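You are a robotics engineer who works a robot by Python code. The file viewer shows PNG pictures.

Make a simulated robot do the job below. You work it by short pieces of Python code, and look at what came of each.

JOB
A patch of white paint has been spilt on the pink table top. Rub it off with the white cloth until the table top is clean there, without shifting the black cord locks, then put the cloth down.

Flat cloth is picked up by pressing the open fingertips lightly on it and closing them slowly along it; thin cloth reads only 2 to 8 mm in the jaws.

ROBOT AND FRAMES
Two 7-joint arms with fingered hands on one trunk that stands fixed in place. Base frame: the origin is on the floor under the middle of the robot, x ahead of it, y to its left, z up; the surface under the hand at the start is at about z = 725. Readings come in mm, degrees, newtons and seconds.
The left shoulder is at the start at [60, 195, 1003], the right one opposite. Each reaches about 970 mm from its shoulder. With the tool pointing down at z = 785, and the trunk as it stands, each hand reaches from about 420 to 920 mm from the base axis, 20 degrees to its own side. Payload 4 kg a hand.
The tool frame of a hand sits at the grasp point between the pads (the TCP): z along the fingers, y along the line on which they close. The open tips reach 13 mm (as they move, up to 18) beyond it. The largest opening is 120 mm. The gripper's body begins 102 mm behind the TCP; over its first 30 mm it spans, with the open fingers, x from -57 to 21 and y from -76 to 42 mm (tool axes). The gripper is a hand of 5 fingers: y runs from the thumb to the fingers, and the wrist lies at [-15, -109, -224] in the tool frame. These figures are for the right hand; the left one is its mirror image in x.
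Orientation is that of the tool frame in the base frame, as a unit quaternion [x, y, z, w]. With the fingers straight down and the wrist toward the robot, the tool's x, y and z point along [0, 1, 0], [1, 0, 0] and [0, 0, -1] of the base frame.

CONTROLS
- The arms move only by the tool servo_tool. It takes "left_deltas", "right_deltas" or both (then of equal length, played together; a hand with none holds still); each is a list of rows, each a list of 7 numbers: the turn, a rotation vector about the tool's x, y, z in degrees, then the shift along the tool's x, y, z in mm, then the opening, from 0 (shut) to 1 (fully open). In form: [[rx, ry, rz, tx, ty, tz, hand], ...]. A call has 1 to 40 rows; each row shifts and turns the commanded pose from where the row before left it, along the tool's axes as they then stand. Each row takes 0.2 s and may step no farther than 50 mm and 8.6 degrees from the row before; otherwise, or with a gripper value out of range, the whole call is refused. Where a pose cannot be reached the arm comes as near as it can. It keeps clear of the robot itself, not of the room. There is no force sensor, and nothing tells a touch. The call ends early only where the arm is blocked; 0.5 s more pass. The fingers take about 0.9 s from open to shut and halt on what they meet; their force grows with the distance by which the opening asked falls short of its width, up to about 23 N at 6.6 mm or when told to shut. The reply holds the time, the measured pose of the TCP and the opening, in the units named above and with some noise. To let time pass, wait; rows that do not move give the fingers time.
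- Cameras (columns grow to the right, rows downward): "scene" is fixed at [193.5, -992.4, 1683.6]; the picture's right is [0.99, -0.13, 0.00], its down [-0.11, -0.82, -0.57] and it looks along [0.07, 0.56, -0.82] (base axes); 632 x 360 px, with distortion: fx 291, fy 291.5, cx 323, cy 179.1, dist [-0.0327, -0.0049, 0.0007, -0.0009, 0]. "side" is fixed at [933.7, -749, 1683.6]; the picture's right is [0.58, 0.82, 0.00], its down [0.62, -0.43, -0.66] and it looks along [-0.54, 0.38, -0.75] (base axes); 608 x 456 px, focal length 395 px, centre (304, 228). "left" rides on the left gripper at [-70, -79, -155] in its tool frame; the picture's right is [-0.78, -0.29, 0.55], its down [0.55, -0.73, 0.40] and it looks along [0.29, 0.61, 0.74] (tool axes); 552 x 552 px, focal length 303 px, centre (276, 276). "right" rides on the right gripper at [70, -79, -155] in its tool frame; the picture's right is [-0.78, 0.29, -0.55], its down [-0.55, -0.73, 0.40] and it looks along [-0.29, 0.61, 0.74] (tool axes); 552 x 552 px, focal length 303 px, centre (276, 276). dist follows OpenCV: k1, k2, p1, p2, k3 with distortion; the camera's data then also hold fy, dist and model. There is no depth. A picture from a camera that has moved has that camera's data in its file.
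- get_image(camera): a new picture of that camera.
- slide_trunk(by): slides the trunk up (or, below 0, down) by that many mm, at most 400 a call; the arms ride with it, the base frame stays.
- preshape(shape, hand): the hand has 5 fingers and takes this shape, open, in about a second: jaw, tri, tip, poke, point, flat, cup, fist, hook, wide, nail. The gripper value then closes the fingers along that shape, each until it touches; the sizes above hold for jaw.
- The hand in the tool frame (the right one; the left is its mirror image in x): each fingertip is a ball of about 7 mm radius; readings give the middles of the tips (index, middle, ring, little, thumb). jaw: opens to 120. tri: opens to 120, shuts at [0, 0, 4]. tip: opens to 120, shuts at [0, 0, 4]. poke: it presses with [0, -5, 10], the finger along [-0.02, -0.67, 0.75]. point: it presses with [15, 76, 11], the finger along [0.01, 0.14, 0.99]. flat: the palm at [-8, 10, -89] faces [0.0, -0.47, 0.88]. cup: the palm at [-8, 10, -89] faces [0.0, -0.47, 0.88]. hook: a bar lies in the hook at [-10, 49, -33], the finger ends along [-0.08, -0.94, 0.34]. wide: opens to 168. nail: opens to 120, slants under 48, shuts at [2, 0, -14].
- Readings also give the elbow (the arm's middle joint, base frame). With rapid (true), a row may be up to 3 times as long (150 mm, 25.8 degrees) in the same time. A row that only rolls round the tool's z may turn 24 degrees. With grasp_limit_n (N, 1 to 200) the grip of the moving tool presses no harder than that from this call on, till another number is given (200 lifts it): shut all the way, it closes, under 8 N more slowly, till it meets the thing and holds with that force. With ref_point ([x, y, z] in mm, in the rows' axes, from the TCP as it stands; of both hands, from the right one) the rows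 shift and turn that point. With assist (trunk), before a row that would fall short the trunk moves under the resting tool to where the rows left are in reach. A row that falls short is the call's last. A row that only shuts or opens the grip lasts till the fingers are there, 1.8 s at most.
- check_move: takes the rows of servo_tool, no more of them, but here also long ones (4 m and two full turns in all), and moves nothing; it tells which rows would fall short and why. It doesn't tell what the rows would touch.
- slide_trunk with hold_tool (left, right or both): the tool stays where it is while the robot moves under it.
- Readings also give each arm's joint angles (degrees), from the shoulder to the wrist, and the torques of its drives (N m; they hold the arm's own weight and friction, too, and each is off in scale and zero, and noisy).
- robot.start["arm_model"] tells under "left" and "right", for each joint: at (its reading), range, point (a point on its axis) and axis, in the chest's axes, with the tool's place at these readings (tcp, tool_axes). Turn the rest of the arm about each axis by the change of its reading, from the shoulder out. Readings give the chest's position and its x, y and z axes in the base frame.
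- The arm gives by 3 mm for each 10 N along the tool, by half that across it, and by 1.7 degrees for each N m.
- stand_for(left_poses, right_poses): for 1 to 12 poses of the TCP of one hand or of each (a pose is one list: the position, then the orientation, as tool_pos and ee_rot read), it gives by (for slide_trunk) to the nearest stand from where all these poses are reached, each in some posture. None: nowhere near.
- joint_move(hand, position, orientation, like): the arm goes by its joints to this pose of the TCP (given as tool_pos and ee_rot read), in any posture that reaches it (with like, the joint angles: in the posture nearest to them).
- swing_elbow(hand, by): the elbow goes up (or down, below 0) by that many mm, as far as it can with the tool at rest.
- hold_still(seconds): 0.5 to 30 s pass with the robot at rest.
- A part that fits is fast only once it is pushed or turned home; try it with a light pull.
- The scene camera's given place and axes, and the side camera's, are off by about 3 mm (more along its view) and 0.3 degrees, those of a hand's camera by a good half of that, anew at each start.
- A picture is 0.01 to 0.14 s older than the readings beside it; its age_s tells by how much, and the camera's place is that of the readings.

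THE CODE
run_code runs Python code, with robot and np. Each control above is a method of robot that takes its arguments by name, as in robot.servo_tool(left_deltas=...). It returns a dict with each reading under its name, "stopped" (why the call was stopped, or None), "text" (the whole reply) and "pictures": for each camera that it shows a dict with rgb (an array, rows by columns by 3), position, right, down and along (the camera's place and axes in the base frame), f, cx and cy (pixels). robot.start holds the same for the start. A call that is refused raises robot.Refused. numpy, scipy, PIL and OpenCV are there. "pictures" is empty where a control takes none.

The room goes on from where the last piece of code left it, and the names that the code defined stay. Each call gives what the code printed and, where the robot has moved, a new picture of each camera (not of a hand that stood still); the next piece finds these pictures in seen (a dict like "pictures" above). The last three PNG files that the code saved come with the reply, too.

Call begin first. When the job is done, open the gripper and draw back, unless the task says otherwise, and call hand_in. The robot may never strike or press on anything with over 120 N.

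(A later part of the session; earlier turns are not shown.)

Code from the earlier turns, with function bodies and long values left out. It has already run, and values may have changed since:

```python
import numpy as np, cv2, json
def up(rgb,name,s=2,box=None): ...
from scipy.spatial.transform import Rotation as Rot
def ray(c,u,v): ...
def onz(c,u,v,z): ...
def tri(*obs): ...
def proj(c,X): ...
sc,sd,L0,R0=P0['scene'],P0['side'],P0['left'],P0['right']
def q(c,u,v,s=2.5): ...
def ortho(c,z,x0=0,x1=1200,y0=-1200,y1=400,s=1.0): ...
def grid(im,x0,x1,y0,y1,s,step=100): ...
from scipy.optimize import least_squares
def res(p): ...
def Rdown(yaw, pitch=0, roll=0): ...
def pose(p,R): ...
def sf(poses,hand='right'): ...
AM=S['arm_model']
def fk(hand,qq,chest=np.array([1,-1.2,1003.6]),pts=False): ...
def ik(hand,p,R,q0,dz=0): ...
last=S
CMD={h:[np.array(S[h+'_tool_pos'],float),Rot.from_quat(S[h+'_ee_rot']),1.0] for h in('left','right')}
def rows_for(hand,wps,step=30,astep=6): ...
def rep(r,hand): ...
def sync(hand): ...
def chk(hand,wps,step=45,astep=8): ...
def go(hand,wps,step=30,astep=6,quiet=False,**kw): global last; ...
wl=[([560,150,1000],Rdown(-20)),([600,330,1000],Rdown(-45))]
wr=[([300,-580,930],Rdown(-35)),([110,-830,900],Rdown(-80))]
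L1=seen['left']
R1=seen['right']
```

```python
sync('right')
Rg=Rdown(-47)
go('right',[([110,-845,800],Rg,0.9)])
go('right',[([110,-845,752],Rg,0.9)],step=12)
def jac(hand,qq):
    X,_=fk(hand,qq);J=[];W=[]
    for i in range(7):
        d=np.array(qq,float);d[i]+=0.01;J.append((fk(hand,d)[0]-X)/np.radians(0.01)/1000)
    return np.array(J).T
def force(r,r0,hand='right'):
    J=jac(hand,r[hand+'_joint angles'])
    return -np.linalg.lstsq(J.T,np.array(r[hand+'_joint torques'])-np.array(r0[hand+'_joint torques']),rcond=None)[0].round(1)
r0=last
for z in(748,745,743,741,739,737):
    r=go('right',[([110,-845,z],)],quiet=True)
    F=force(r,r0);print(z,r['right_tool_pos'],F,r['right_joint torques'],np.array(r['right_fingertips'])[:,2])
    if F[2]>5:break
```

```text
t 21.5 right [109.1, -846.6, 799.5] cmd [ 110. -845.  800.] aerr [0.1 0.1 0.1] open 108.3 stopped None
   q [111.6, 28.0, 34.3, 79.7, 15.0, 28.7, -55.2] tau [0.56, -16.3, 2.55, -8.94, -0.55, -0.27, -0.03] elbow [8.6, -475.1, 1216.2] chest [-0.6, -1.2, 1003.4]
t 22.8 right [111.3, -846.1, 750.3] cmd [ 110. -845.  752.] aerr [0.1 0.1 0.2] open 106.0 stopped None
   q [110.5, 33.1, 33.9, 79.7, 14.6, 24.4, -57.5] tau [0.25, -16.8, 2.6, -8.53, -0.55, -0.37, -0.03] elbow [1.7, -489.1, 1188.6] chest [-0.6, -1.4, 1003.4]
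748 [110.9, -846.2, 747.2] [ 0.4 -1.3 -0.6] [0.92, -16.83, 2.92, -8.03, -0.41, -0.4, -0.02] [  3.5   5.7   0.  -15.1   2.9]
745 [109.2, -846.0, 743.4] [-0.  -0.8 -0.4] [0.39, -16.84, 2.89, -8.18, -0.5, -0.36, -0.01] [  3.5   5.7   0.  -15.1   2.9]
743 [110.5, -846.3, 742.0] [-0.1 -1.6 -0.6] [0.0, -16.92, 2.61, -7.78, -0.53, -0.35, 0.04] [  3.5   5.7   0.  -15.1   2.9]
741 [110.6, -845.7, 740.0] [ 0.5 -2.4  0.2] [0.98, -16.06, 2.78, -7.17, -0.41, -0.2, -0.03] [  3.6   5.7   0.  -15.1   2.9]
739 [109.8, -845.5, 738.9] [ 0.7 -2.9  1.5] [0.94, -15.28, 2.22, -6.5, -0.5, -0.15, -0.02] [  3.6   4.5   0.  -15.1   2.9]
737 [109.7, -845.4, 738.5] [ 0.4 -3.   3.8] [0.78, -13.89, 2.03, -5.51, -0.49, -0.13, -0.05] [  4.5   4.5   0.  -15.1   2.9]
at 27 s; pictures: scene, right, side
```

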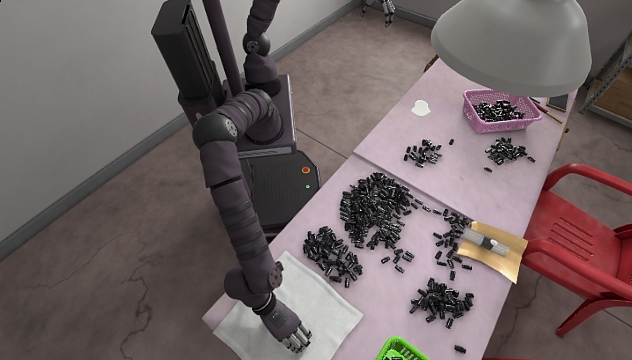

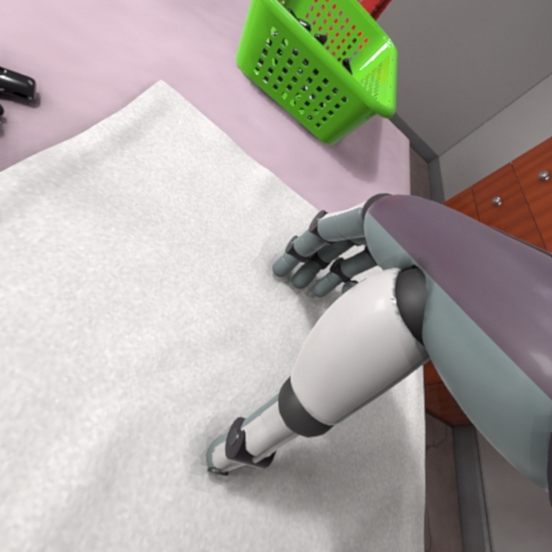

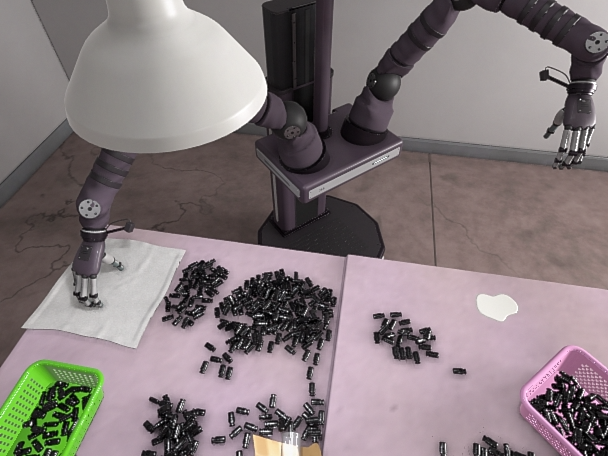

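```python
Rg=Rdown(-47,-1.2)
r=go('right',[([110,-845,736],Rg)]);print(force(r,r0))
r=go('right',[(None,None,0.5,10)]);print(force(r,r0),r['right_fingertips'])
up(robot.get_image(camera='right')['pictures']['right']['rgb'],'a.png',1)
r=go('right',[(None,None,0.0,14),(None,None,0.0,3)]);print(force(r,r0),r['right_fingertips'])
```

```text
t 27.5 right [109.6, -846.6, 738.6] cmd [ 110. -845.  736.] aerr [0.3 0.  0.1] open 105.2 stopped None
   q [111.6, 34.5, 35.2, 80.2, 15.5, 22.4, -59.7] tau [-0.26, -13.78, 1.68, -5.8, -0.51, -0.12, 0.01] elbow [-3.0, -491.5, 1186.3] chest [-0.7, -0.6, 1003.4]
[-0.4 -1.8  4.7]
t 31.9 right [112.2, -847.2, 739.2] cmd [ 110. -845.  736.] aerr [-0.4  0.1  0.2] open 32.5 stopped None
   q [112.2, 34.8, 36.1, 80.2, 16.0, 21.9, -60.4] tau [2.69, -13.82, 0.8, -4.81, -0.73, 0.33, -0.11] elbow [-3.7, -493.5, 1186.0] chest [-0.5, -1.0, 1003.4]
[ 3.  -6.2  2.6] [[4.3, 21.9, 4.5], [-10.4, 23.5, 3.7], [-27.1, 20.8, 0.2], [-42.4, 22.9, -15.4], [0.7, -15.9, 1.2]]
t 38.9 right [111.9, -847.1, 738.7] cmd [ 110. -845.  736.] aerr [-0.5  0.   0.3] open 8.8 stopped None
   q [112.5, 34.7, 36.4, 80.3, 16.2, 21.8, -60.7] tau [1.86, -13.09, 0.93, -4.7, -0.72, 0.35, -0.07] elbow [-4.0, -493.6, 1183.7] chest [-0.6, -0.8, 1003.4]
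[ 2.  -5.   4.4] [[5.9, 13.3, 5.5], [-10.5, 12.6, 4.5], [-27.5, 9.0, 0.8], [-42.4, 10.0, -15.0], [1.7, -5.8, 3.1]]
at 39 s; pictures: scene, right, side, a.png
```

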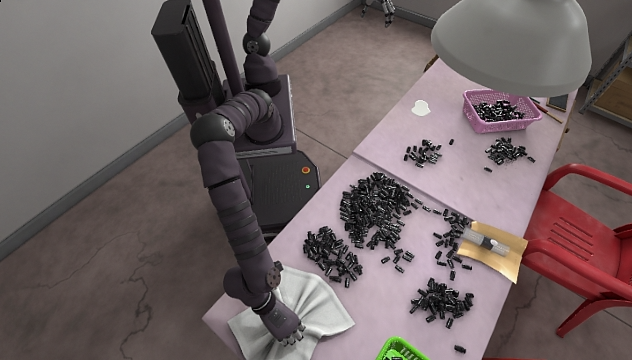

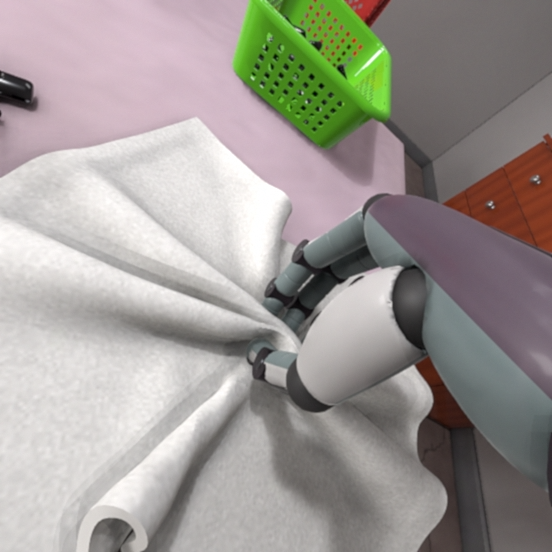

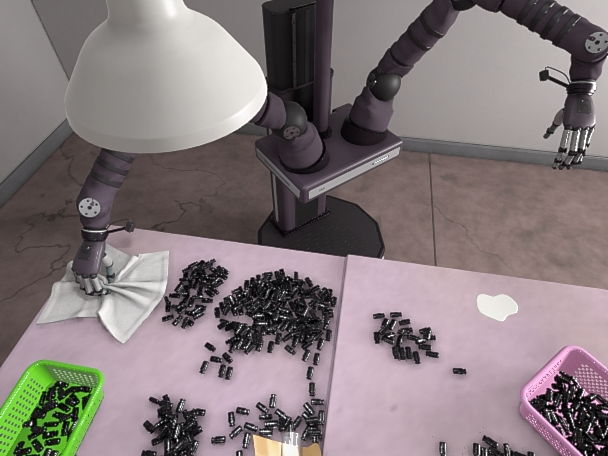

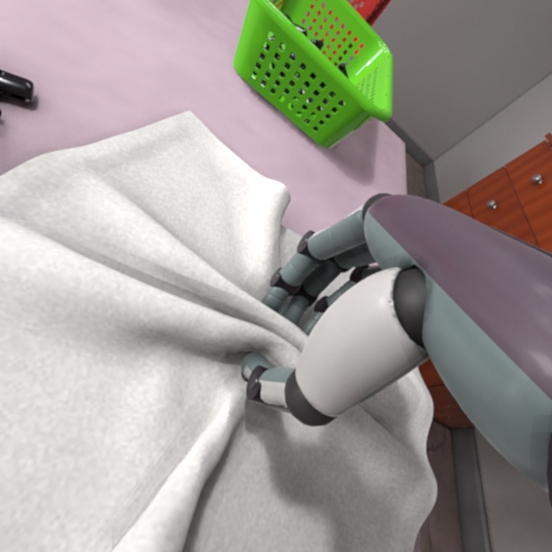

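```python
go('right',[([110,-845,770],Rg)],step=6)
go('right',[([100,-835,860],Rg)],step=12)
print(last['right_fingertips'])
```

```text
t 40.6 right [109.6, -845.0, 768.3] cmd [ 110. -845.  770.] aerr [-0.4  0.2  0.3] open 7.8 stopped None
   q [112.9, 31.2, 36.0, 80.8, 16.7, 24.5, -59.1] tau [1.04, -17.22, 2.87, -8.17, -0.41, -0.21, 0.0] elbow [-1.1, -480.7, 1202.4] chest [-0.6, -1.3, 1003.4]
t 42.7 right [99.2, -835.0, 857.8] cmd [ 100. -835.  860.] aerr [-0.4  0.2  0.3] open 7.8 stopped None
   q [116.7, 21.3, 36.8, 81.3, 20.0, 33.2, -57.3] tau [0.74, -15.74, 1.76, -9.54, -0.52, -0.23, 0.05] elbow [11.3, -445.3, 1250.9] chest [-0.6, -1.2, 1003.4]
[[5.6, 13.2, 5.6], [-10.5, 12.6, 4.5], [-27.5, 9.0, 0.8], [-41.7, 8.8, -14.7], [2.4, -6.4, 1.8]]
at 43 s; pictures: scene, right, side
```

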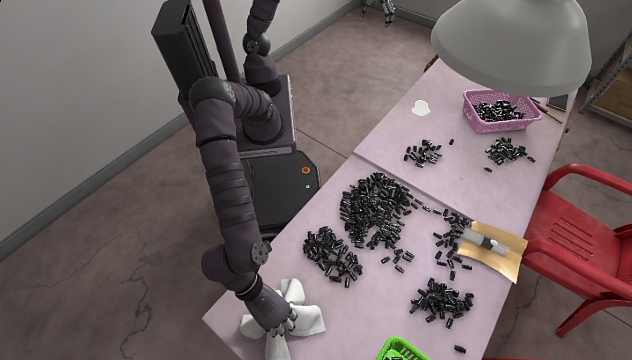

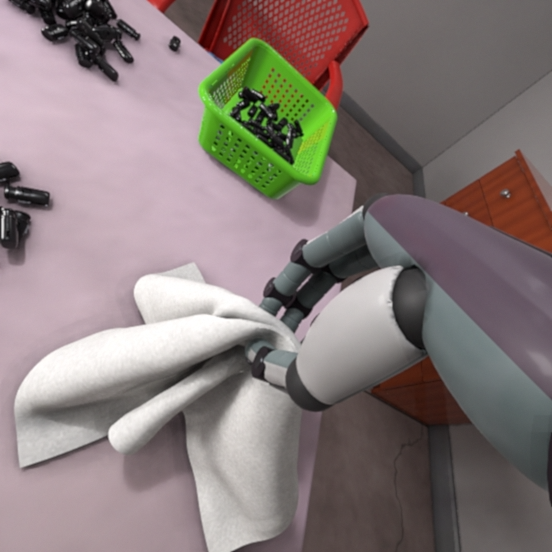

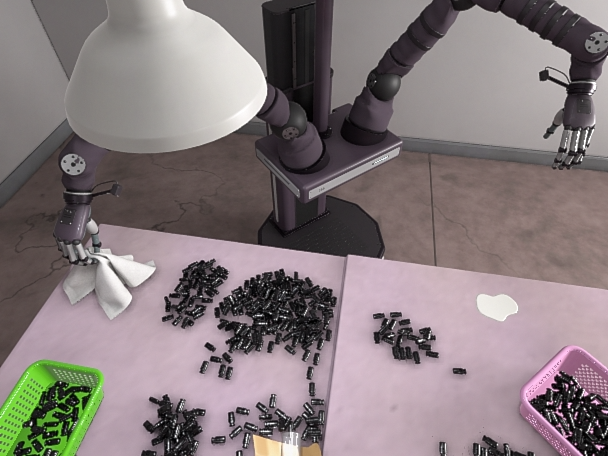

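```python
w=[([100,-800,950],Rdown(-55,-1)),([110,-730,1030],Rdown(-60,-1))]
chk('right',w)
go('right',w,step=15)
w2=[([350,-520,1040],Rdown(-35,-5)),([560,-230,1030],Rdown(-5,-8)),([680,-30,1000],Rdown(10,-12))]
chk('right',w2+[([790,-10,760],Rdown(10,-12))])
```

```text
6 every row is in reach
right fingertips at the last pose, as now bent (base frame): [[121.0, -739.0, 1025.0], [106.0, -747.0, 1025.0], [89.0, -751.0, 1028.0], [77.0, -759.0, 1044.0], [108.0, -724.0, 1027.0]]
t 47.9 right [109.0, -732.4, 1029.8] cmd [ 110. -730. 1030.] aerr [-0.4  0.1  0.3] open 7.7 stopped None
   q [108.4, -10.0, 20.7, 95.7, 28.5, 41.6, -42.0] tau [-0.61, -10.41, -1.06, -10.29, -0.81, -0.43, 0.08] elbow [81.4, -297.1, 1341.5] chest [-0.4, -0.7, 1003.8]
28 every row is in reach
right fingertips at the last pose, as now bent (base frame): [[805.0, -4.0, 760.0], [808.0, -22.0, 761.0], [805.0, -39.0, 762.0], [805.0, -53.0, 778.0], [787.0, -13.0, 758.0]]
at 48 s; pictures: scene, right, side
```

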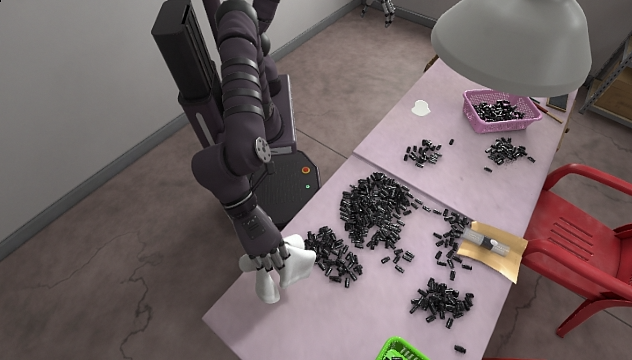

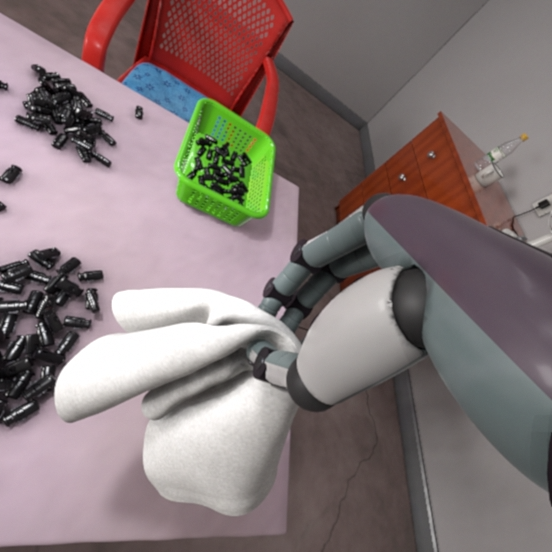

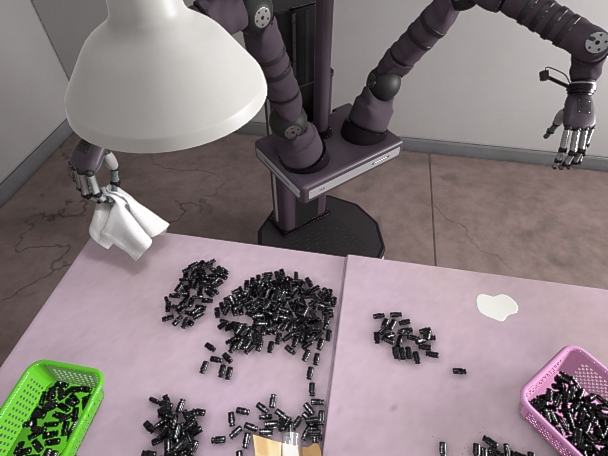

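```python
w2=[([320,-500,1040],Rdown(-35,-3)),([520,-230,1030],Rdown(-5,-5)),([660,-10,1000],Rdown(10,-10))]
chk('right',w2+[([790,-10,760],Rdown(10,-12))])
go('right',w2,step=22)
```

```text
28 every row is in reach
right fingertips at the last pose, as now bent (base frame): [[805.0, -3.0, 760.0], [808.0, -21.0, 761.0], [805.0, -38.0, 762.0], [805.0, -52.0, 778.0], [787.0, -12.0, 758.0]]
t 60.6 right [659.0, -10.5, 1001.3] cmd [ 660.  -10. 1000.] aerr [-0.3 -0.1 -0. ] open 5.2 stopped None
   q [104.4, -58.2, 101.6, 90.0, 56.7, 33.0, -26.2] tau [-5.97, 11.47, -7.63, -8.79, -0.88, -0.88, -0.02] elbow [172.5, 10.8, 1267.1] chest [2.8, 0.7, 1003.6]
at 61 s; pictures: scene, right, side
```

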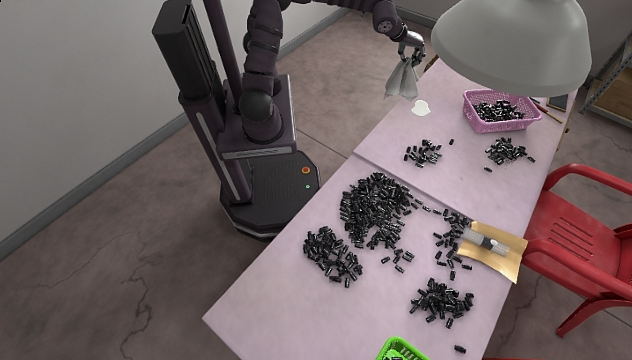

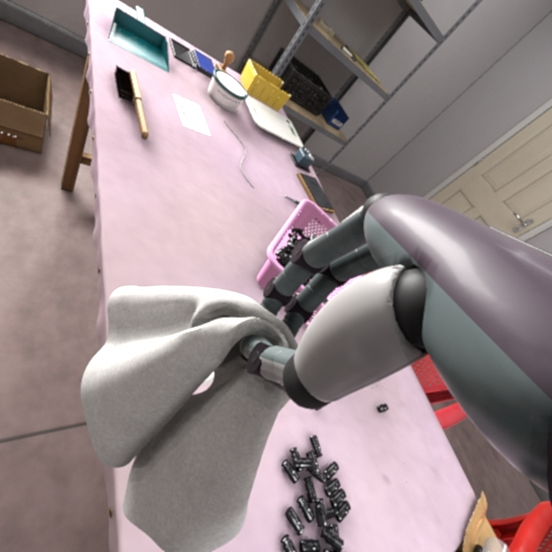

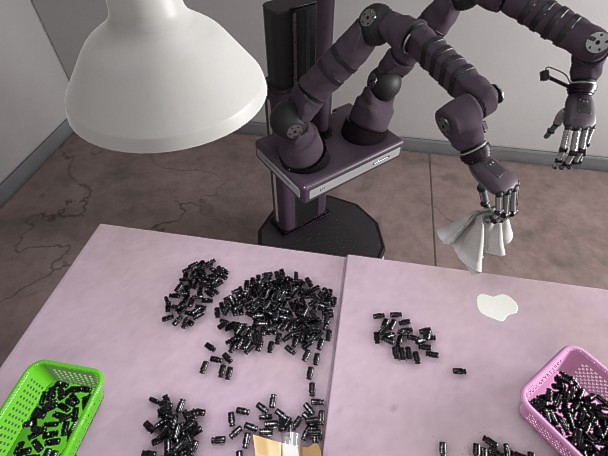

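```python
print(last['right_fingertips'])
def paint_mask(c):
    a=c['rgb'].astype(int);return (a[...,1]>200)&(a[...,0]-a[...,1]<12)
for c,(u,v) in((sd,(497,306)),(L1,(345,177)),(L0,(289,278))):
    m=paint_mask(c).astype(np.uint8);n,lab=cv2.connectedComponents(m)
    cs,_=cv2.findContours((lab==lab[v,u]).astype(np.uint8),cv2.RETR_EXTERNAL,cv2.CHAIN_APPROX_NONE)
    pts=np.array([onz(c,*p,740) for p in cs[0][:,0,:]]);print(pts.min(0).round(),pts.max(0).round())
    if c is sd: OUT=pts
print(OUT[::6,:2].round())
qn=np.array(last['right_joint angles'])
for p in([790,-10,750],[835,50,750],[740,-40,750]):
    for yaw,pit in((0,0),(15,0),(0,-12),(15,-12),(30,-12)):
        print(p,yaw,pit,*ik('right',np.array(p),Rdown(yaw,pit),qn))
for pit in(0,-6,-12):
    chk('right',[([730,0,800],Rdown(10,pit)),([730,-60,750],),([840,-60,750],),([840,65,750],),([740,65,750],)])
```

```text
[[5.9, 13.3, 4.4], [-10.4, 10.3, 3.9], [-27.7, 6.0, 0.4], [-41.7, 7.5, -14.8], [5.3, -5.4, 1.8]]
[737. -59. 740.] [830.  44. 740.]
[740. -60. 740.] [831.  46. 740.]
[738. -59. 740.] [829.  45. 740.]
[[738. -15.]
 [744. -35.]
 [756. -50.]
 [773. -59.]
 [790. -55.]
 [803. -47.]
 [817. -41.]
 [825. -26.]
 [823.  -3.]
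 [829.  16.]
 [822.  33.]
 [806.  43.]
 [787.  43.]
 [774.  34.]
 [768.  15.]
 [758.   2.]
 [745.  -6.]]
[790, -10, 750] 0 0 [129. -84. 118.  67.  52.  25.  -3.] 40.1
[790, -10, 750] 15 0 [129. -84. 111.  68.  77.  31. -36.] 50.3
[790, -10, 750] 0 -12 [129. -84. 119.  70.  63.  12. -14.] 16.2
[790, -10, 750] 15 -12 [129. -84. 109.  73. 103.  27. -61.] 30.3
[790, -10, 750] 30 -12 [129. -84. 105.  76. 113.  40. -79.] 51.1
[835, 50, 750] 0 0 [129. -84. 126.  63.  27.  20.  21.] 72.1
[835, 50, 750] 15 0 [129. -84. 119.  62.  58.  25. -18.] 80.0
[835, 50, 750] 0 -12 [129. -84. 124.  79. -59.  -7. 106.] 39.1
[835, 50, 750] 15 -12 [129. -84. 118.  64.  81.  18. -40.] 58.5
[835, 50, 750] 30 -12 [129. -84. 111.  67. 104.  31. -69.] 75.1
[740, -40, 750] 0 0 [129. -84. 113.  72.  67.  29. -18.] 6.0
[740, -40, 750] 15 0 [129. -84. 107.  74.  87.  37. -47.] 18.3
[740, -40, 750] 0 -12 [129. -77. 120.  80.  88.  12. -46.] 0.0
[740, -40, 750] 15 -12 [129. -84. 106.  81. 114.  36. -72.] 0.5
[740, -40, 750] 30 -12 [129. -84. 102.  84. 118.  48. -86.] 24.5
16 right hand would fall short: row 7, 8, 9, 10 (row 7: joint 1, 2 at its end (1 is at the shoulder); short by 17.0 mm and 0.0 degrees; another posture of the arm reaches the last pose; with assist the robot looks for a place from which the rows are in reach)
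right fingertips at the last pose, as now bent (base frame): [[755.0, 71.0, 747.0], [754.0, 53.0, 748.0], [753.0, 36.0, 752.0], [757.0, 23.0, 767.0], [735.0, 66.0, 750.0]]
16 right hand would fall short: row 8, 9, 10 (row 8: joint 1, 2 at its end (1 is at the shoulder); short by 34.0 mm and 0.0 degrees; another posture of the arm reaches the last pose; with assist the robot looks for a place from which the rows are in reach)
right fingertips at the last pose, as now bent (base frame): [[755.0, 71.0, 748.0], [754.0, 54.0, 749.0], [753.0, 36.0, 752.0], [756.0, 22.0, 768.0], [736.0, 67.0, 749.0]]
16 right hand would fall short: row 8, 9, 10 (row 8: joint 1, 2 at its end (1 is at the shoulder); short by 23.0 mm and 0.0 degrees; another posture of the arm reaches the last pose; with assist the robot looks for a place from which the rows are in reach)
right fingertips at the last pose, as now bent (base frame): [[756.0, 71.0, 750.0], [754.0, 54.0, 750.0], [753.0, 36.0, 753.0], [754.0, 22.0, 768.0], [736.0, 67.0, 749.0]]
at 63 s; pictures: scene, side
```

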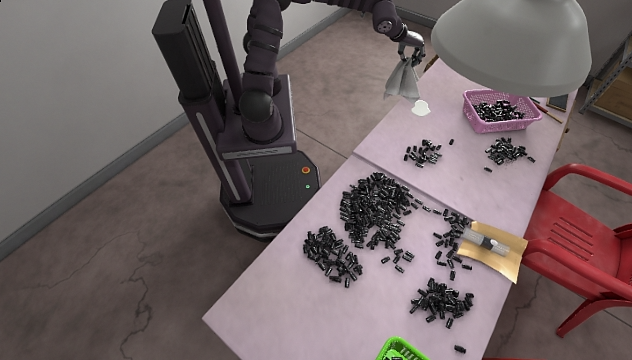

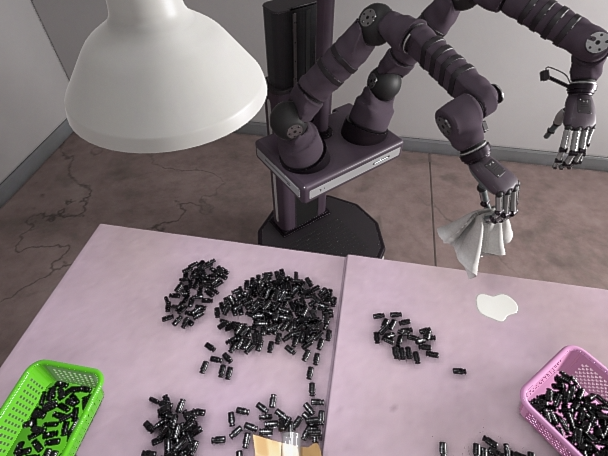

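```python
def simj(qa,qb):
    for t in np.linspace(0,1,7):
        X,RR,P=fk('right',qa+(qb-qa)*t,pts=True)
        print('   ',X.round(),'z',RR[:,2].round(2),'elb',P[3].round(),'wr',P[5].round())
qa=np.array(last['right_joint angles'])
for p,yaw in(([660,-10,1000],10),([600,-200,1030],-5)):
    qb,e=ik('right',np.array(p),Rdown(yaw,-10),np.array([-20,40,-30,90,20,30,-20.]));print(qb,e);simj(qa,qb)
print('from further back')
for p,yaw in(([520,-230,1030],-5),([500,-330,1030],-15)):
    q1,e=ik('right',np.array(p),Rdown(yaw,-5),qa);print(q1,e)
    qb,e=ik('right',np.array([620,-180,1020]),Rdown(0,-8),np.array([-10,30,-30,90,20,30,-20.]));print(qb,e);simj(q1,qb)
```

```text
[-71.  44. -58.  95.  19.  20.  -0.] 0.0
    [ 657.  -13. 1004.] z [ 0.18  0.03 -0.98] elb [ 171.   12. 1270.] wr [ 515.  -53. 1205.]
    [ 592.  -40. 1285.] z [ 0.54  0.26 -0.8 ] elb [  37.  -74. 1337.] wr [ 385. -120. 1399.]
    [ 553. -144. 1376.] z [ 0.61  0.51 -0.61] elb [  -4. -208. 1352.] wr [ 339. -258. 1434.]
    [ 607. -187. 1295.] z [ 0.47  0.67 -0.57] elb [  55. -300. 1342.] wr [ 411. -327. 1360.]
    [ 662. -124. 1136.] z [ 0.24  0.68 -0.69] elb [ 156. -294. 1331.] wr [ 506. -276. 1256.]
    [ 665.  -45. 1006.] z [ 0.06  0.44 -0.89] elb [ 213. -193. 1324.] wr [ 544. -163. 1189.]
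    [ 657.   -2. 1001.] z [ 0.17  0.03 -0.99] elb [ 174.  -56. 1310.] wr [ 517.  -44. 1203.]
[-82.  37. -85. 109.  26.  21. -10.] 0.0
    [ 657.  -13. 1004.] z [ 0.18  0.03 -0.98] elb [ 171.   12. 1270.] wr [ 515.  -53. 1205.]
    [ 584.  -66. 1285.] z [ 0.56  0.22 -0.8 ] elb [  28.  -72. 1335.] wr [ 373. -137. 1398.]
    [ 540. -192. 1353.] z [ 0.63  0.47 -0.62] elb [ -21. -207. 1349.] wr [ 319. -290. 1415.]
    [ 586. -246. 1240.] z [ 0.49  0.63 -0.6 ] elb [  33. -305. 1340.] wr [ 384. -369. 1319.]
    [ 621. -206. 1070.] z [ 0.24  0.63 -0.74] elb [ 128. -305. 1334.] wr [ 462. -337. 1211.]
    [ 610. -181.  969.] z [ 0.06  0.38 -0.92] elb [ 176. -214. 1338.] wr [ 487. -266. 1168.]
    [ 599. -195. 1027.] z [ 0.17 -0.02 -0.98] elb [ 127.  -95. 1338.] wr [ 453. -198. 1229.]
from further back
[ 92. -48.  73. 113.  52.  39. -36.] 0.0
[-75.  33. -75. 105.  18.  22.  -7.] 0.0
    [ 523. -233. 1034.] z [ 0.1  -0.01 -1.  ] elb [ 105.  -40. 1320.] wr [ 392. -237. 1246.]
    [ 508. -249. 1159.] z [ 0.37  0.22 -0.9 ] elb [   7. -136. 1350.] wr [ 323. -298. 1319.]
    [ 514. -280. 1168.] z [ 0.41  0.45 -0.79] elb [  -7. -247. 1348.] wr [ 324. -373. 1299.]
    [ 551. -272. 1095.] z [ 0.28  0.58 -0.76] elb [  51. -315. 1337.] wr [ 384. -394. 1234.]
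    [ 581. -231. 1003.] z [ 0.1   0.55 -0.83] elb [ 132. -305. 1333.] wr [ 451. -353. 1177.]
    [ 599. -200.  960.] z [ 0.01  0.32 -0.95] elb [ 176. -227. 1337.] wr [ 489. -280. 1168.]
    [ 620. -178. 1024.] z [ 0.14 -0.   -0.99] elb [ 147. -121. 1340.] wr [ 481. -193. 1230.]
[ 99. -46.  67. 114.  51.  39. -38.] 0.0
[-75.  33. -75. 105.  18.  22.  -7.] 0.0
    [ 496. -334. 1028.] z [ 0.08 -0.02 -1.  ] elb [ 132.  -61. 1324.] wr [ 370. -313. 1242.]
    [ 490. -336. 1133.] z [ 0.36  0.17 -0.92] elb [  27. -144. 1353.] wr [ 307. -358. 1301.]
    [ 502. -347. 1132.] z [ 0.41  0.41 -0.82] elb [   4. -250. 1350.] wr [ 311. -417. 1275.]
    [ 542. -322. 1062.] z [ 0.28  0.55 -0.78] elb [  57. -317. 1336.] wr [ 374. -427. 1213.]
    [ 575. -266.  982.] z [ 0.1   0.52 -0.85] elb [ 136. -308. 1331.] wr [ 444. -377. 1163.]
    [ 597. -219.  952.] z [ 0.    0.31 -0.95] elb [ 179. -228. 1336.] wr [ 487. -293. 1163.]
    [ 620. -178. 1024.] z [ 0.14 -0.   -0.99] elb [ 147. -121. 1340.] wr [ 481. -193. 1230.]
at 63 s; pictures: none, as the robot has not moved
```

```python
def ik_fix(p,R,q0,fix):
    lo,hi=np.array(AM['right']['range']).T
    def r(qq):
        X,RR=fk('right',qq)
        return np.r_[X-p,300*(Rot.from_matrix(RR)*R.inv()).as_rotvec(),0.02*(qq-q0),[3*(qq[i]-v) for i,v in fix.items()]]
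    f=least_squares(r,np.clip(q0,lo+1,hi-1),bounds=(lo,hi),max_nfev=100)
    return f.x.round(0),round(float(np.linalg.norm(f.fun[:6])),1)
for p in([520,-230,1060],[540,-250,1060],[560,-250,1060],[540,-200,1080],[560,-200,1060]):
    for q1 in(90,45,0,-45):
        print(p,*ik_fix(np.array(p),Rdown(0,-10),np.array([q1,0,q1,110,20,30,-20.]),{0:q1}))
```

```text
[520, -230, 1060] [ 90. -50.  67. 113.  61.  44. -48.] 0.0
[520, -230, 1060] [ 45. -17.  53. 128. -27.  20.  25.] 0.0
[520, -230, 1060] [  0. -12.  12. 132. -55.  25.  48.] 0.0
[520, -230, 1060] [-45. -15. -28. 133. -69.  34.  57.] 0.0
[540, -250, 1060] [ 90. -40.  72. 110.  49.  36. -42.] 0.0
[540, -250, 1060] [ 45. -13.  51. 125. -32.  20.  26.] 0.0
[540, -250, 1060] [  0. -10.   9. 128. -53.  24.  43.] 0.0
[540, -250, 1060] [-45. -12. -32. 129. -66.  31.  52.] 0.0
[560, -250, 1060] [ 90. -32.  79. 109.  35.  30. -30.] 0.0
[560, -250, 1060] [ 45.  -9.  52. 123. -40.  21.  33.] 0.0
[560, -250, 1060] [  0.  -6.   9. 125. -54.  24.  43.] 0.0
[560, -250, 1060] [-45.  -8. -34. 125. -63.  28.  50.] 0.0
[540, -200, 1080] [ 90. -51.  70. 108.  57.  44. -39.] 0.0
[540, -200, 1080] [ 45. -14.  58. 124. -37.  24.  37.] 0.0
[540, -200, 1080] [  0.  -9.  17. 127. -55.  30.  51.] 0.0
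[540, -200, 1080] [-45. -10. -25. 127. -65.  35.  57.] 0.0
[560, -200, 1060] [ 90. -42.  79. 109.  45.  33. -32.] 0.0
[560, -200, 1060] [ 45.  -8.  58. 126. -53.  23.  50.] 0.0
[560, -200, 1060] [  0.  -5.  15. 126. -62.  27.  56.] 0.0
[560, -200, 1060] [-45.  -6. -28. 127. -67.  30.  60.] 0.0
at 63 s; pictures: none, as the robot has not moved
```

```python
Pm=np.array([590,-220,1050.]);Rm=Rdown(0,-10)
go('right',[(Pm,Rm)],step=20)
qa=np.array(last['right_joint angles'])
qb,e=ik_fix(Pm,Rm,np.array([40,0,50,120,-40,24,40.]),{0:40});print(qb,e);simj(qa,qb)
qc,e=ik_fix(Pm,Rm,np.array([-30,10,-20,120,-40,24,40.]),{0:-30});print(qc,e);simj(qb,qc)
```

```text
t 66.1 right [588.9, -221.2, 1052.5] cmd [ 590. -220. 1050.] aerr [-0.2 -0.3 -0.1] open 5.2 stopped None
   q [98.7, -41.8, 82.7, 104.1, 49.6, 34.3, -36.9] tau [-5.08, 4.19, -5.02, -9.64, -0.87, -0.61, -0.02] elbow [131.7, -75.0, 1329.5] chest [2.5, 0.2, 1003.2]
[ 40.  -1.  51. 122. -63.  24.  54.] 0.0
    [ 587. -222. 1054.] z [ 0.18 -0.   -0.98] elb [ 132.  -76. 1330.] wr [ 441. -237. 1255.]
    [ 559. -249. 1083.] z [ 0.16 -0.01 -0.99] elb [  93. -110. 1347.] wr [ 415. -255. 1286.]
    [ 542. -273. 1098.] z [ 0.15 -0.02 -0.99] elb [  65. -152. 1356.] wr [ 401. -272. 1303.]
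    [ 541. -288. 1101.] z [ 0.15 -0.02 -0.99] elb [  52. -196. 1358.] wr [ 399. -283. 1306.]
    [ 552. -288. 1095.] z [ 0.15 -0.02 -0.99] elb [  52. -239. 1356.] wr [ 409. -283. 1299.]
    [ 572. -267. 1080.] z [ 0.17 -0.02 -0.99] elb [  66. -276. 1349.] wr [ 426. -268. 1281.]
    [ 592. -221. 1057.] z [ 0.19 -0.   -0.98] elb [  92. -304. 1339.] wr [ 443. -235. 1256.]
[-30.  -0. -19. 122. -63.  25.  54.] 0.0
    [ 592. -221. 1057.] z [ 0.19 -0.   -0.98] elb [  92. -304. 1339.] wr [ 443. -235. 1256.]
    [ 592. -222. 1057.] z [ 0.19 -0.   -0.98] elb [  92. -306. 1339.] wr [ 443. -236. 1256.]
    [ 592. -222. 1055.] z [ 0.18  0.   -0.98] elb [  93. -307. 1339.] wr [ 444. -237. 1255.]
    [ 592. -223. 1054.] z [ 0.18  0.   -0.98] elb [  94. -308. 1338.] wr [ 444. -237. 1254.]
    [ 592. -223. 1052.] z [ 0.18  0.   -0.98] elb [  95. -308. 1338.] wr [ 445. -237. 1253.]
    [ 591. -223. 1050.] z [ 0.17 -0.   -0.99] elb [  96. -308. 1338.] wr [ 446. -237. 1252.]
    [ 591. -223. 1049.] z [ 0.17 -0.   -0.99] elb [  97. -308. 1338.] wr [ 447. -236. 1251.]
at 66 s; pictures: scene, right, side
```

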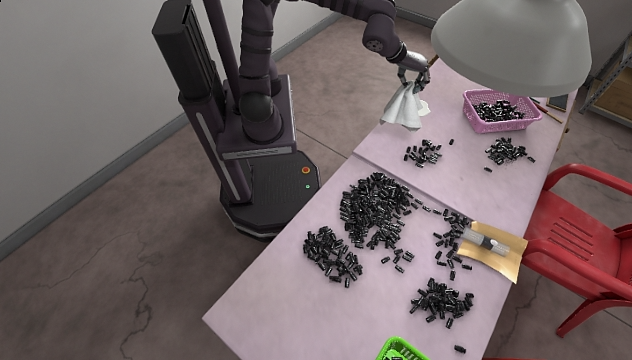

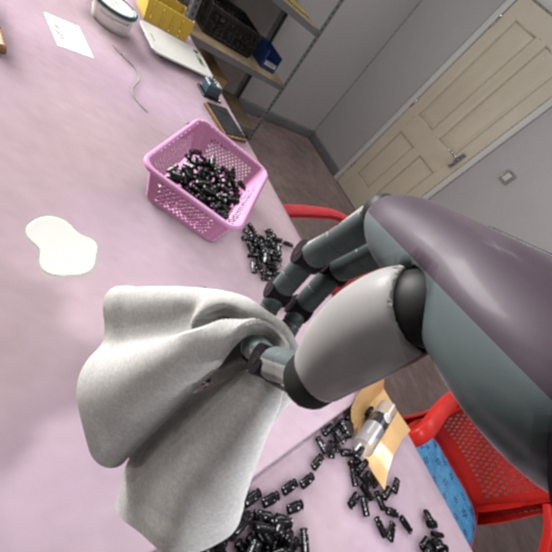

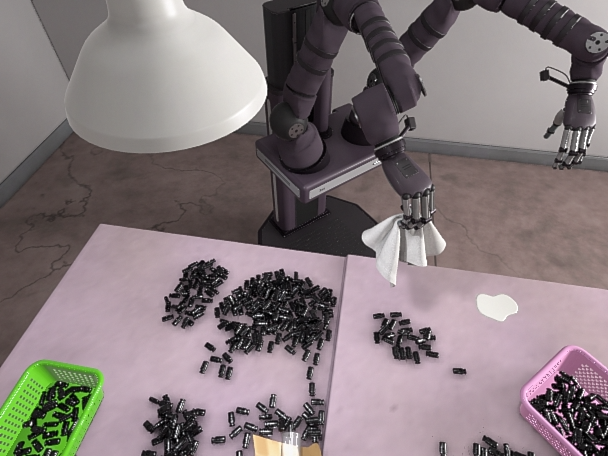

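```python
PR=seen['right']
def jm(p,R,like,hand='right'):
    global last
    last=robot.joint_move(hand=hand,position=list(map(float,p)),orientation=list(map(float,R.as_quat())),like=list(map(float,like)))
    CMD[hand][0]=np.array(p,float);CMD[hand][1]=R;rep(last,hand)
jm(Pm,Rm,qb)
qb=np.array(last['right_joint angles'])
Pn=np.array([640,-160,1030.])
qc,e=ik_fix(Pn,Rm,np.array([-30,15,-20,110,-40,24,40.]),{0:-35});print(qc,e);simj(qb,qc)
```

```text
t 72.3 right [590.5, -220.5, 1050.0] cmd [ 590. -220. 1050.] aerr [ 0.3 -0.1  0.1] open 5.1 stopped None
   q [44.2, -1.0, 55.4, 122.0, -61.1, 24.7, 52.3] tau [-4.75, -7.35, 3.33, -10.03, -1.63, -0.61, 0.04] elbow [90.8, -304.9, 1339.2] chest [2.1, 0.9, 1003.4]
[-35.  12. -22. 116. -68.  22.  64.] 0.0
    [ 589. -221. 1053.] z [ 0.17 -0.01 -0.98] elb [  92. -304. 1340.] wr [ 443. -235. 1255.]
    [ 598. -214. 1050.] z [ 0.17  0.03 -0.98] elb [ 103. -311. 1336.] wr [ 452. -236. 1251.]
    [ 607. -205. 1042.] z [ 0.17  0.06 -0.98] elb [ 116. -313. 1333.] wr [ 463. -231. 1244.]
    [ 617. -194. 1033.] z [ 0.16  0.06 -0.99] elb [ 130. -308. 1332.] wr [ 474. -222. 1236.]
    [ 625. -182. 1026.] z [ 0.15  0.05 -0.99] elb [ 143. -298. 1333.] wr [ 484. -209. 1230.]
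    [ 633. -171. 1023.] z [ 0.15  0.03 -0.99] elb [ 152. -282. 1335.] wr [ 492. -192. 1227.]
    [ 641. -161. 1027.] z [ 0.17 -0.01 -0.99] elb [ 156. -263. 1338.] wr [ 496. -175. 1229.]
at 72 s; pictures: scene, side
```

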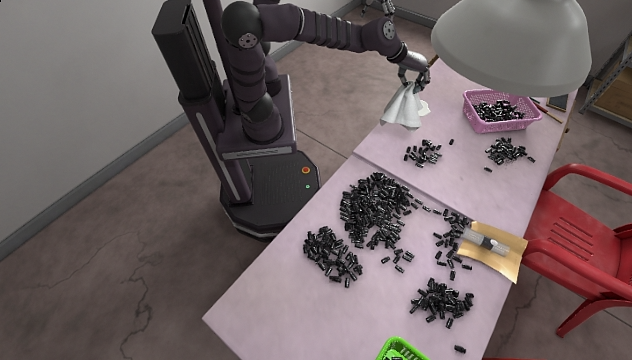

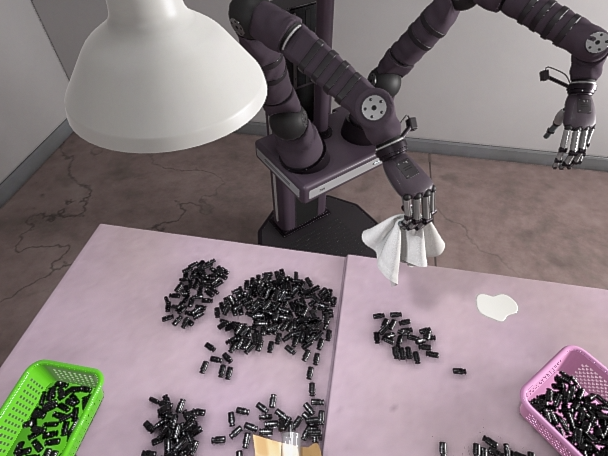

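```python
jm(Pn,Rm,qc)
for yaw,pit in((0,0),(10,-6),(0,-6),(10,-12)):
    chk('right',[([670,30,1000],Rdown(yaw,pit)),([730,0,800],),([730,-60,750],),([840,-60,750],),([840,60,750],),([740,60,750],)])
```

```text
t 77.3 right [640.8, -161.2, 1029.3] cmd [ 640. -160. 1030.] aerr [-0.1 -0.   0.1] open 5.1 stopped None
   q [-34.8, 11.1, -21.3, 116.2, -67.9, 22.7, 64.4] tau [-6.02, -7.11, 2.13, -10.5, -1.5, -0.26, 0.03] elbow [152.8, -267.4, 1337.6] chest [2.3, 1.1, 1003.0]
21 every row is in reach
right fingertips at the last pose, as now bent (base frame): [[754.0, 66.0, 745.0], [750.0, 49.0, 746.0], [746.0, 32.0, 750.0], [748.0, 18.0, 765.0], [734.0, 65.0, 747.0]]
21 every row is in reach
right fingertips at the last pose, as now bent (base frame): [[753.0, 68.0, 746.0], [752.0, 51.0, 747.0], [751.0, 34.0, 751.0], [754.0, 20.0, 766.0], [733.0, 64.0, 746.0]]
21 every row is in reach
right fingertips at the last pose, as now bent (base frame): [[755.0, 66.0, 747.0], [751.0, 49.0, 747.0], [746.0, 32.0, 751.0], [747.0, 18.0, 766.0], [735.0, 65.0, 747.0]]
21 every row is in reach
right fingertips at the last pose, as now bent (base frame): [[753.0, 69.0, 748.0], [752.0, 51.0, 748.0], [751.0, 33.0, 751.0], [752.0, 20.0, 766.0], [734.0, 64.0, 746.0]]
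at 78 s; pictures: scene, right, side
```

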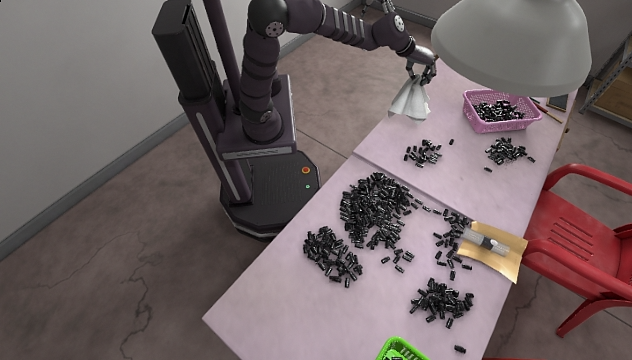

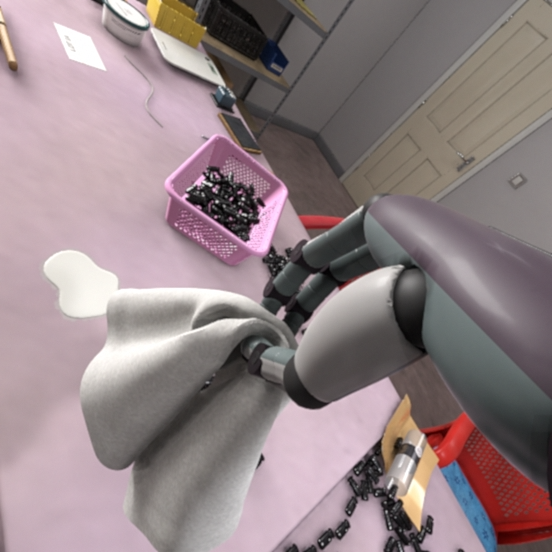

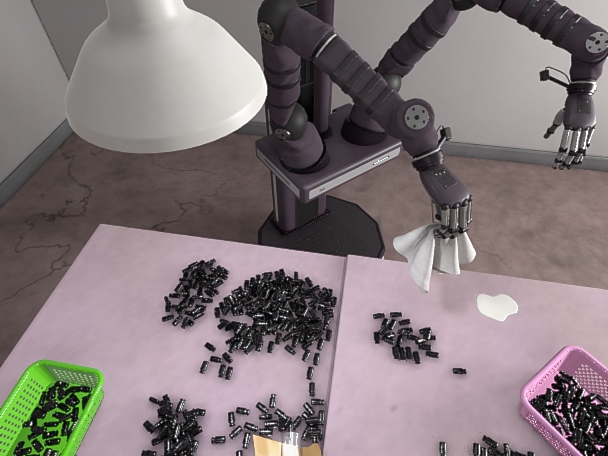

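```python
Rw=Rdown(5,-4)
w=[([690,95,990],Rw),([695,90,860],Rw),([735,50,810],Rw)]
chk('right',w+[([790,0,770],Rw)])
go('right',w[:1],step=20)
go('right',w[1:],step=12)
def look(*cams,s=1):
    out={}
    for c in cams:
        out[c]=robot.get_image(camera=c)['pictures'][c]
    return out
p=look('left');up(p['left']['rgb'],'a.png',2.5,(200,0,552,330))
```

```text
13 every row is in reach
right fingertips at the last pose, as now bent (base frame): [[804.0, 7.0, 766.0], [801.0, -10.0, 767.0], [799.0, -27.0, 771.0], [801.0, -41.0, 786.0], [784.0, 4.0, 767.0]]
t 81.3 right [690.8, 94.8, 988.1] cmd [690.  95. 990.] aerr [-0.2 -0.2  0.1] open 5.1 stopped None
   q [-40.1, 41.4, -6.8, 86.4, -54.5, 36.9, 64.2] tau [-7.58, -14.46, 0.89, -10.57, -1.86, -0.36, 0.04] elbow [262.0, -121.3, 1284.6] chest [2.4, 0.5, 1003.0]
t 85.5 right [736.4, 49.4, 810.7] cmd [735.  50. 810.] aerr [ 0.3 -0.2  0.3] open 5.1 stopped None
   q [-40.0, 57.7, -25.6, 90.8, -68.2, 10.5, 84.5] tau [-9.1, -15.84, -1.95, -8.84, -0.78, 0.01, 0.02] elbow [313.3, -70.5, 1219.1] chest [2.9, 1.3, 1003.6]
at 86 s; pictures: scene, right, side, a.png
```

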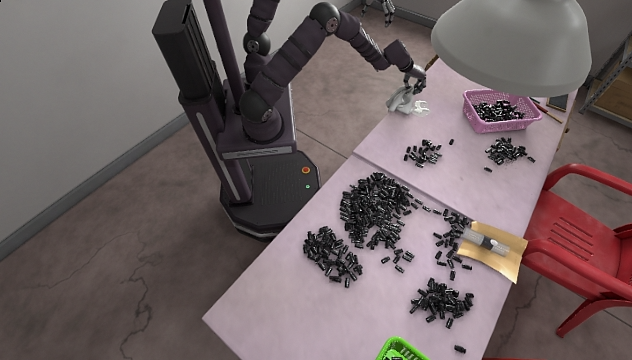

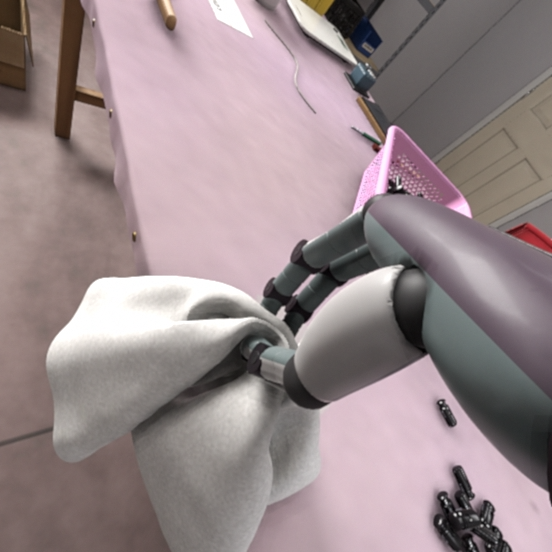

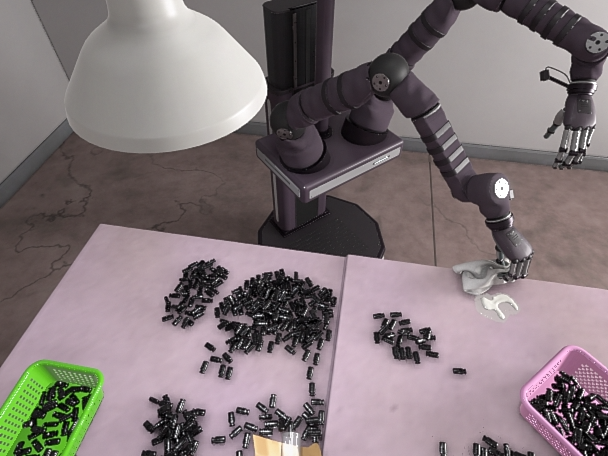

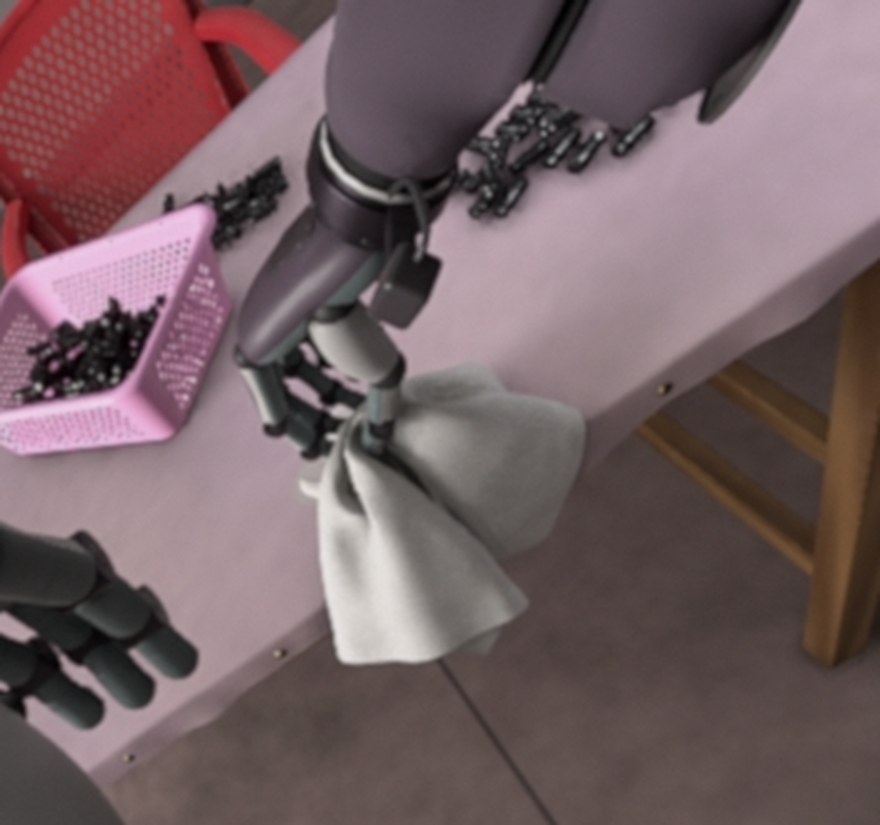

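```python
up(seen['side']['rgb'],'a.png',7,(430,225,570,345))
up(seen['scene']['rgb'],'b.png',8,(365,50,475,150))
```

```text
at 86 s; pictures: a.png, b.png
```

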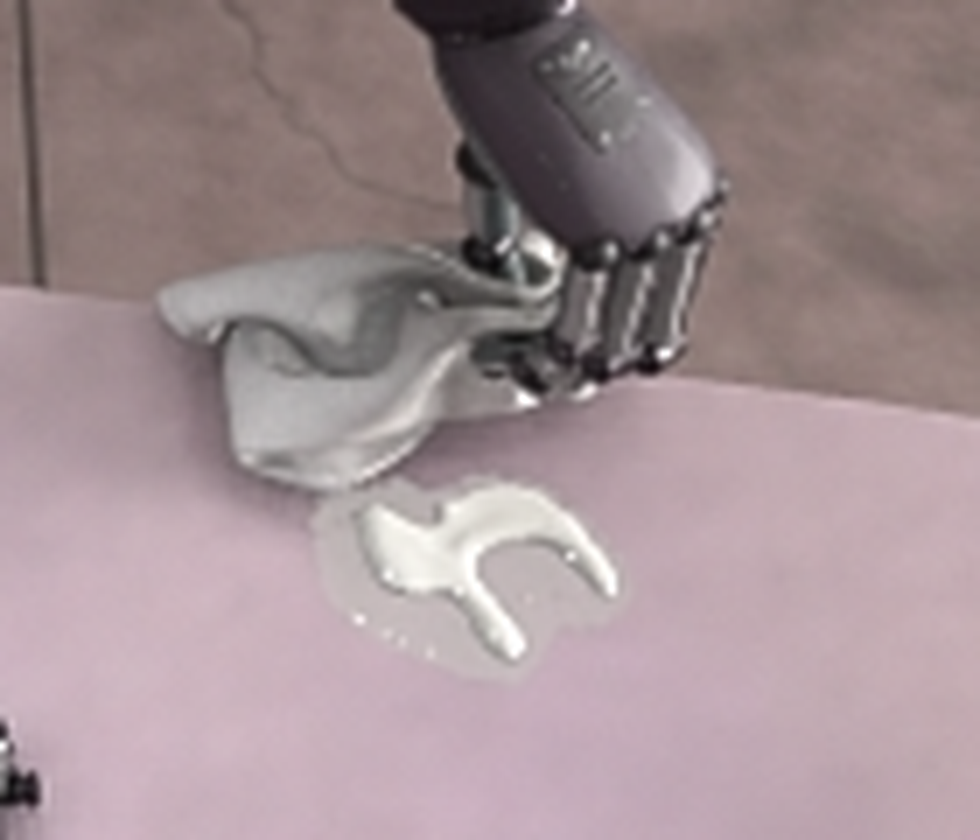

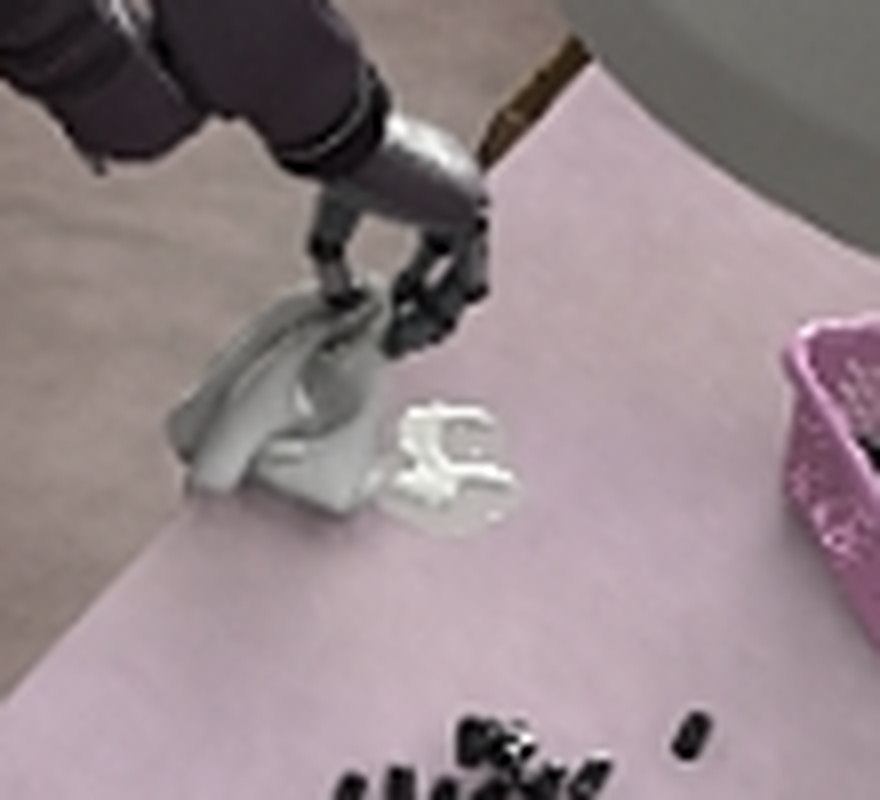

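```python
go('right',[([800,0,795],Rw)],step=12)
r0=go('right',[([790,0,780],Rw)],step=8)
for z,x in((772,785),(766,782),(762,780),(759,780),(756,780)):
    r=go('right',[([x,0,z],)],quiet=True)
    F=force(r,r0);print(z,r['right_tool_pos'],F,r['right_joint torques'],r['right_opening'])
    if F[2]>6:break
p=look('left','side');up(p['left']['rgb'],'a.png',2.5,(200,0,552,330));up(p['side']['rgb'],'b.png',6,(420,225,580,365))
```

```text
t 90.8 right [801.0, -0.7, 795.0] cmd [800.   0. 795.] aerr [ 0.4 -0.1  0.1] open 5.1 stopped None
   q [-23.0, 60.9, -10.5, 76.5, -65.2, 17.7, 67.5] tau [-9.38, -17.63, 0.68, -9.73, -1.08, -0.3, -0.04] elbow [363.9, -128.7, 1175.7] chest [3.4, 0.2, 1002.4]
t 91.9 right [792.5, -2.3, 780.8] cmd [790.   0. 780.] aerr [ 0.3 -0.2  0.2] open 5.1 stopped None
   q [-26.3, 61.6, -16.6, 79.7, -66.8, 13.0, 73.1] tau [-10.21, -17.26, -0.53, -8.95, -0.96, -0.22, 0.03] elbow [357.4, -115.9, 1175.4] chest [3.2, 0.3, 1002.4]
772 [785.3, -1.6, 773.4] [-0.2  0.5  0.2] [-10.06, -17.09, -1.23, -8.85, -0.8, -0.16, 0.05] 5.1
766 [782.2, -0.5, 768.3] [0.6 1.2 0.7] [-9.59, -16.62, -1.47, -8.22, -0.53, -0.08, 0.0] 5.1
762 [781.6, -0.2, 764.1] [1.2 1.2 1.7] [-9.55, -15.7, -1.56, -7.53, -0.42, -0.13, 0.01] 5.2
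759 [780.0, -1.1, 762.3] [1.5 1.7 2.5] [-9.09, -15.1, -1.84, -6.95, -0.37, -0.02, -0.02] 5.2
756 [780.8, -1.6, 759.2] [0.1 1.9 4.4] [-8.38, -14.16, -1.98, -6.65, -0.34, 0.1, -0.05] 5.2
at 95 s; pictures: scene, right, side, a.png, b.png
```

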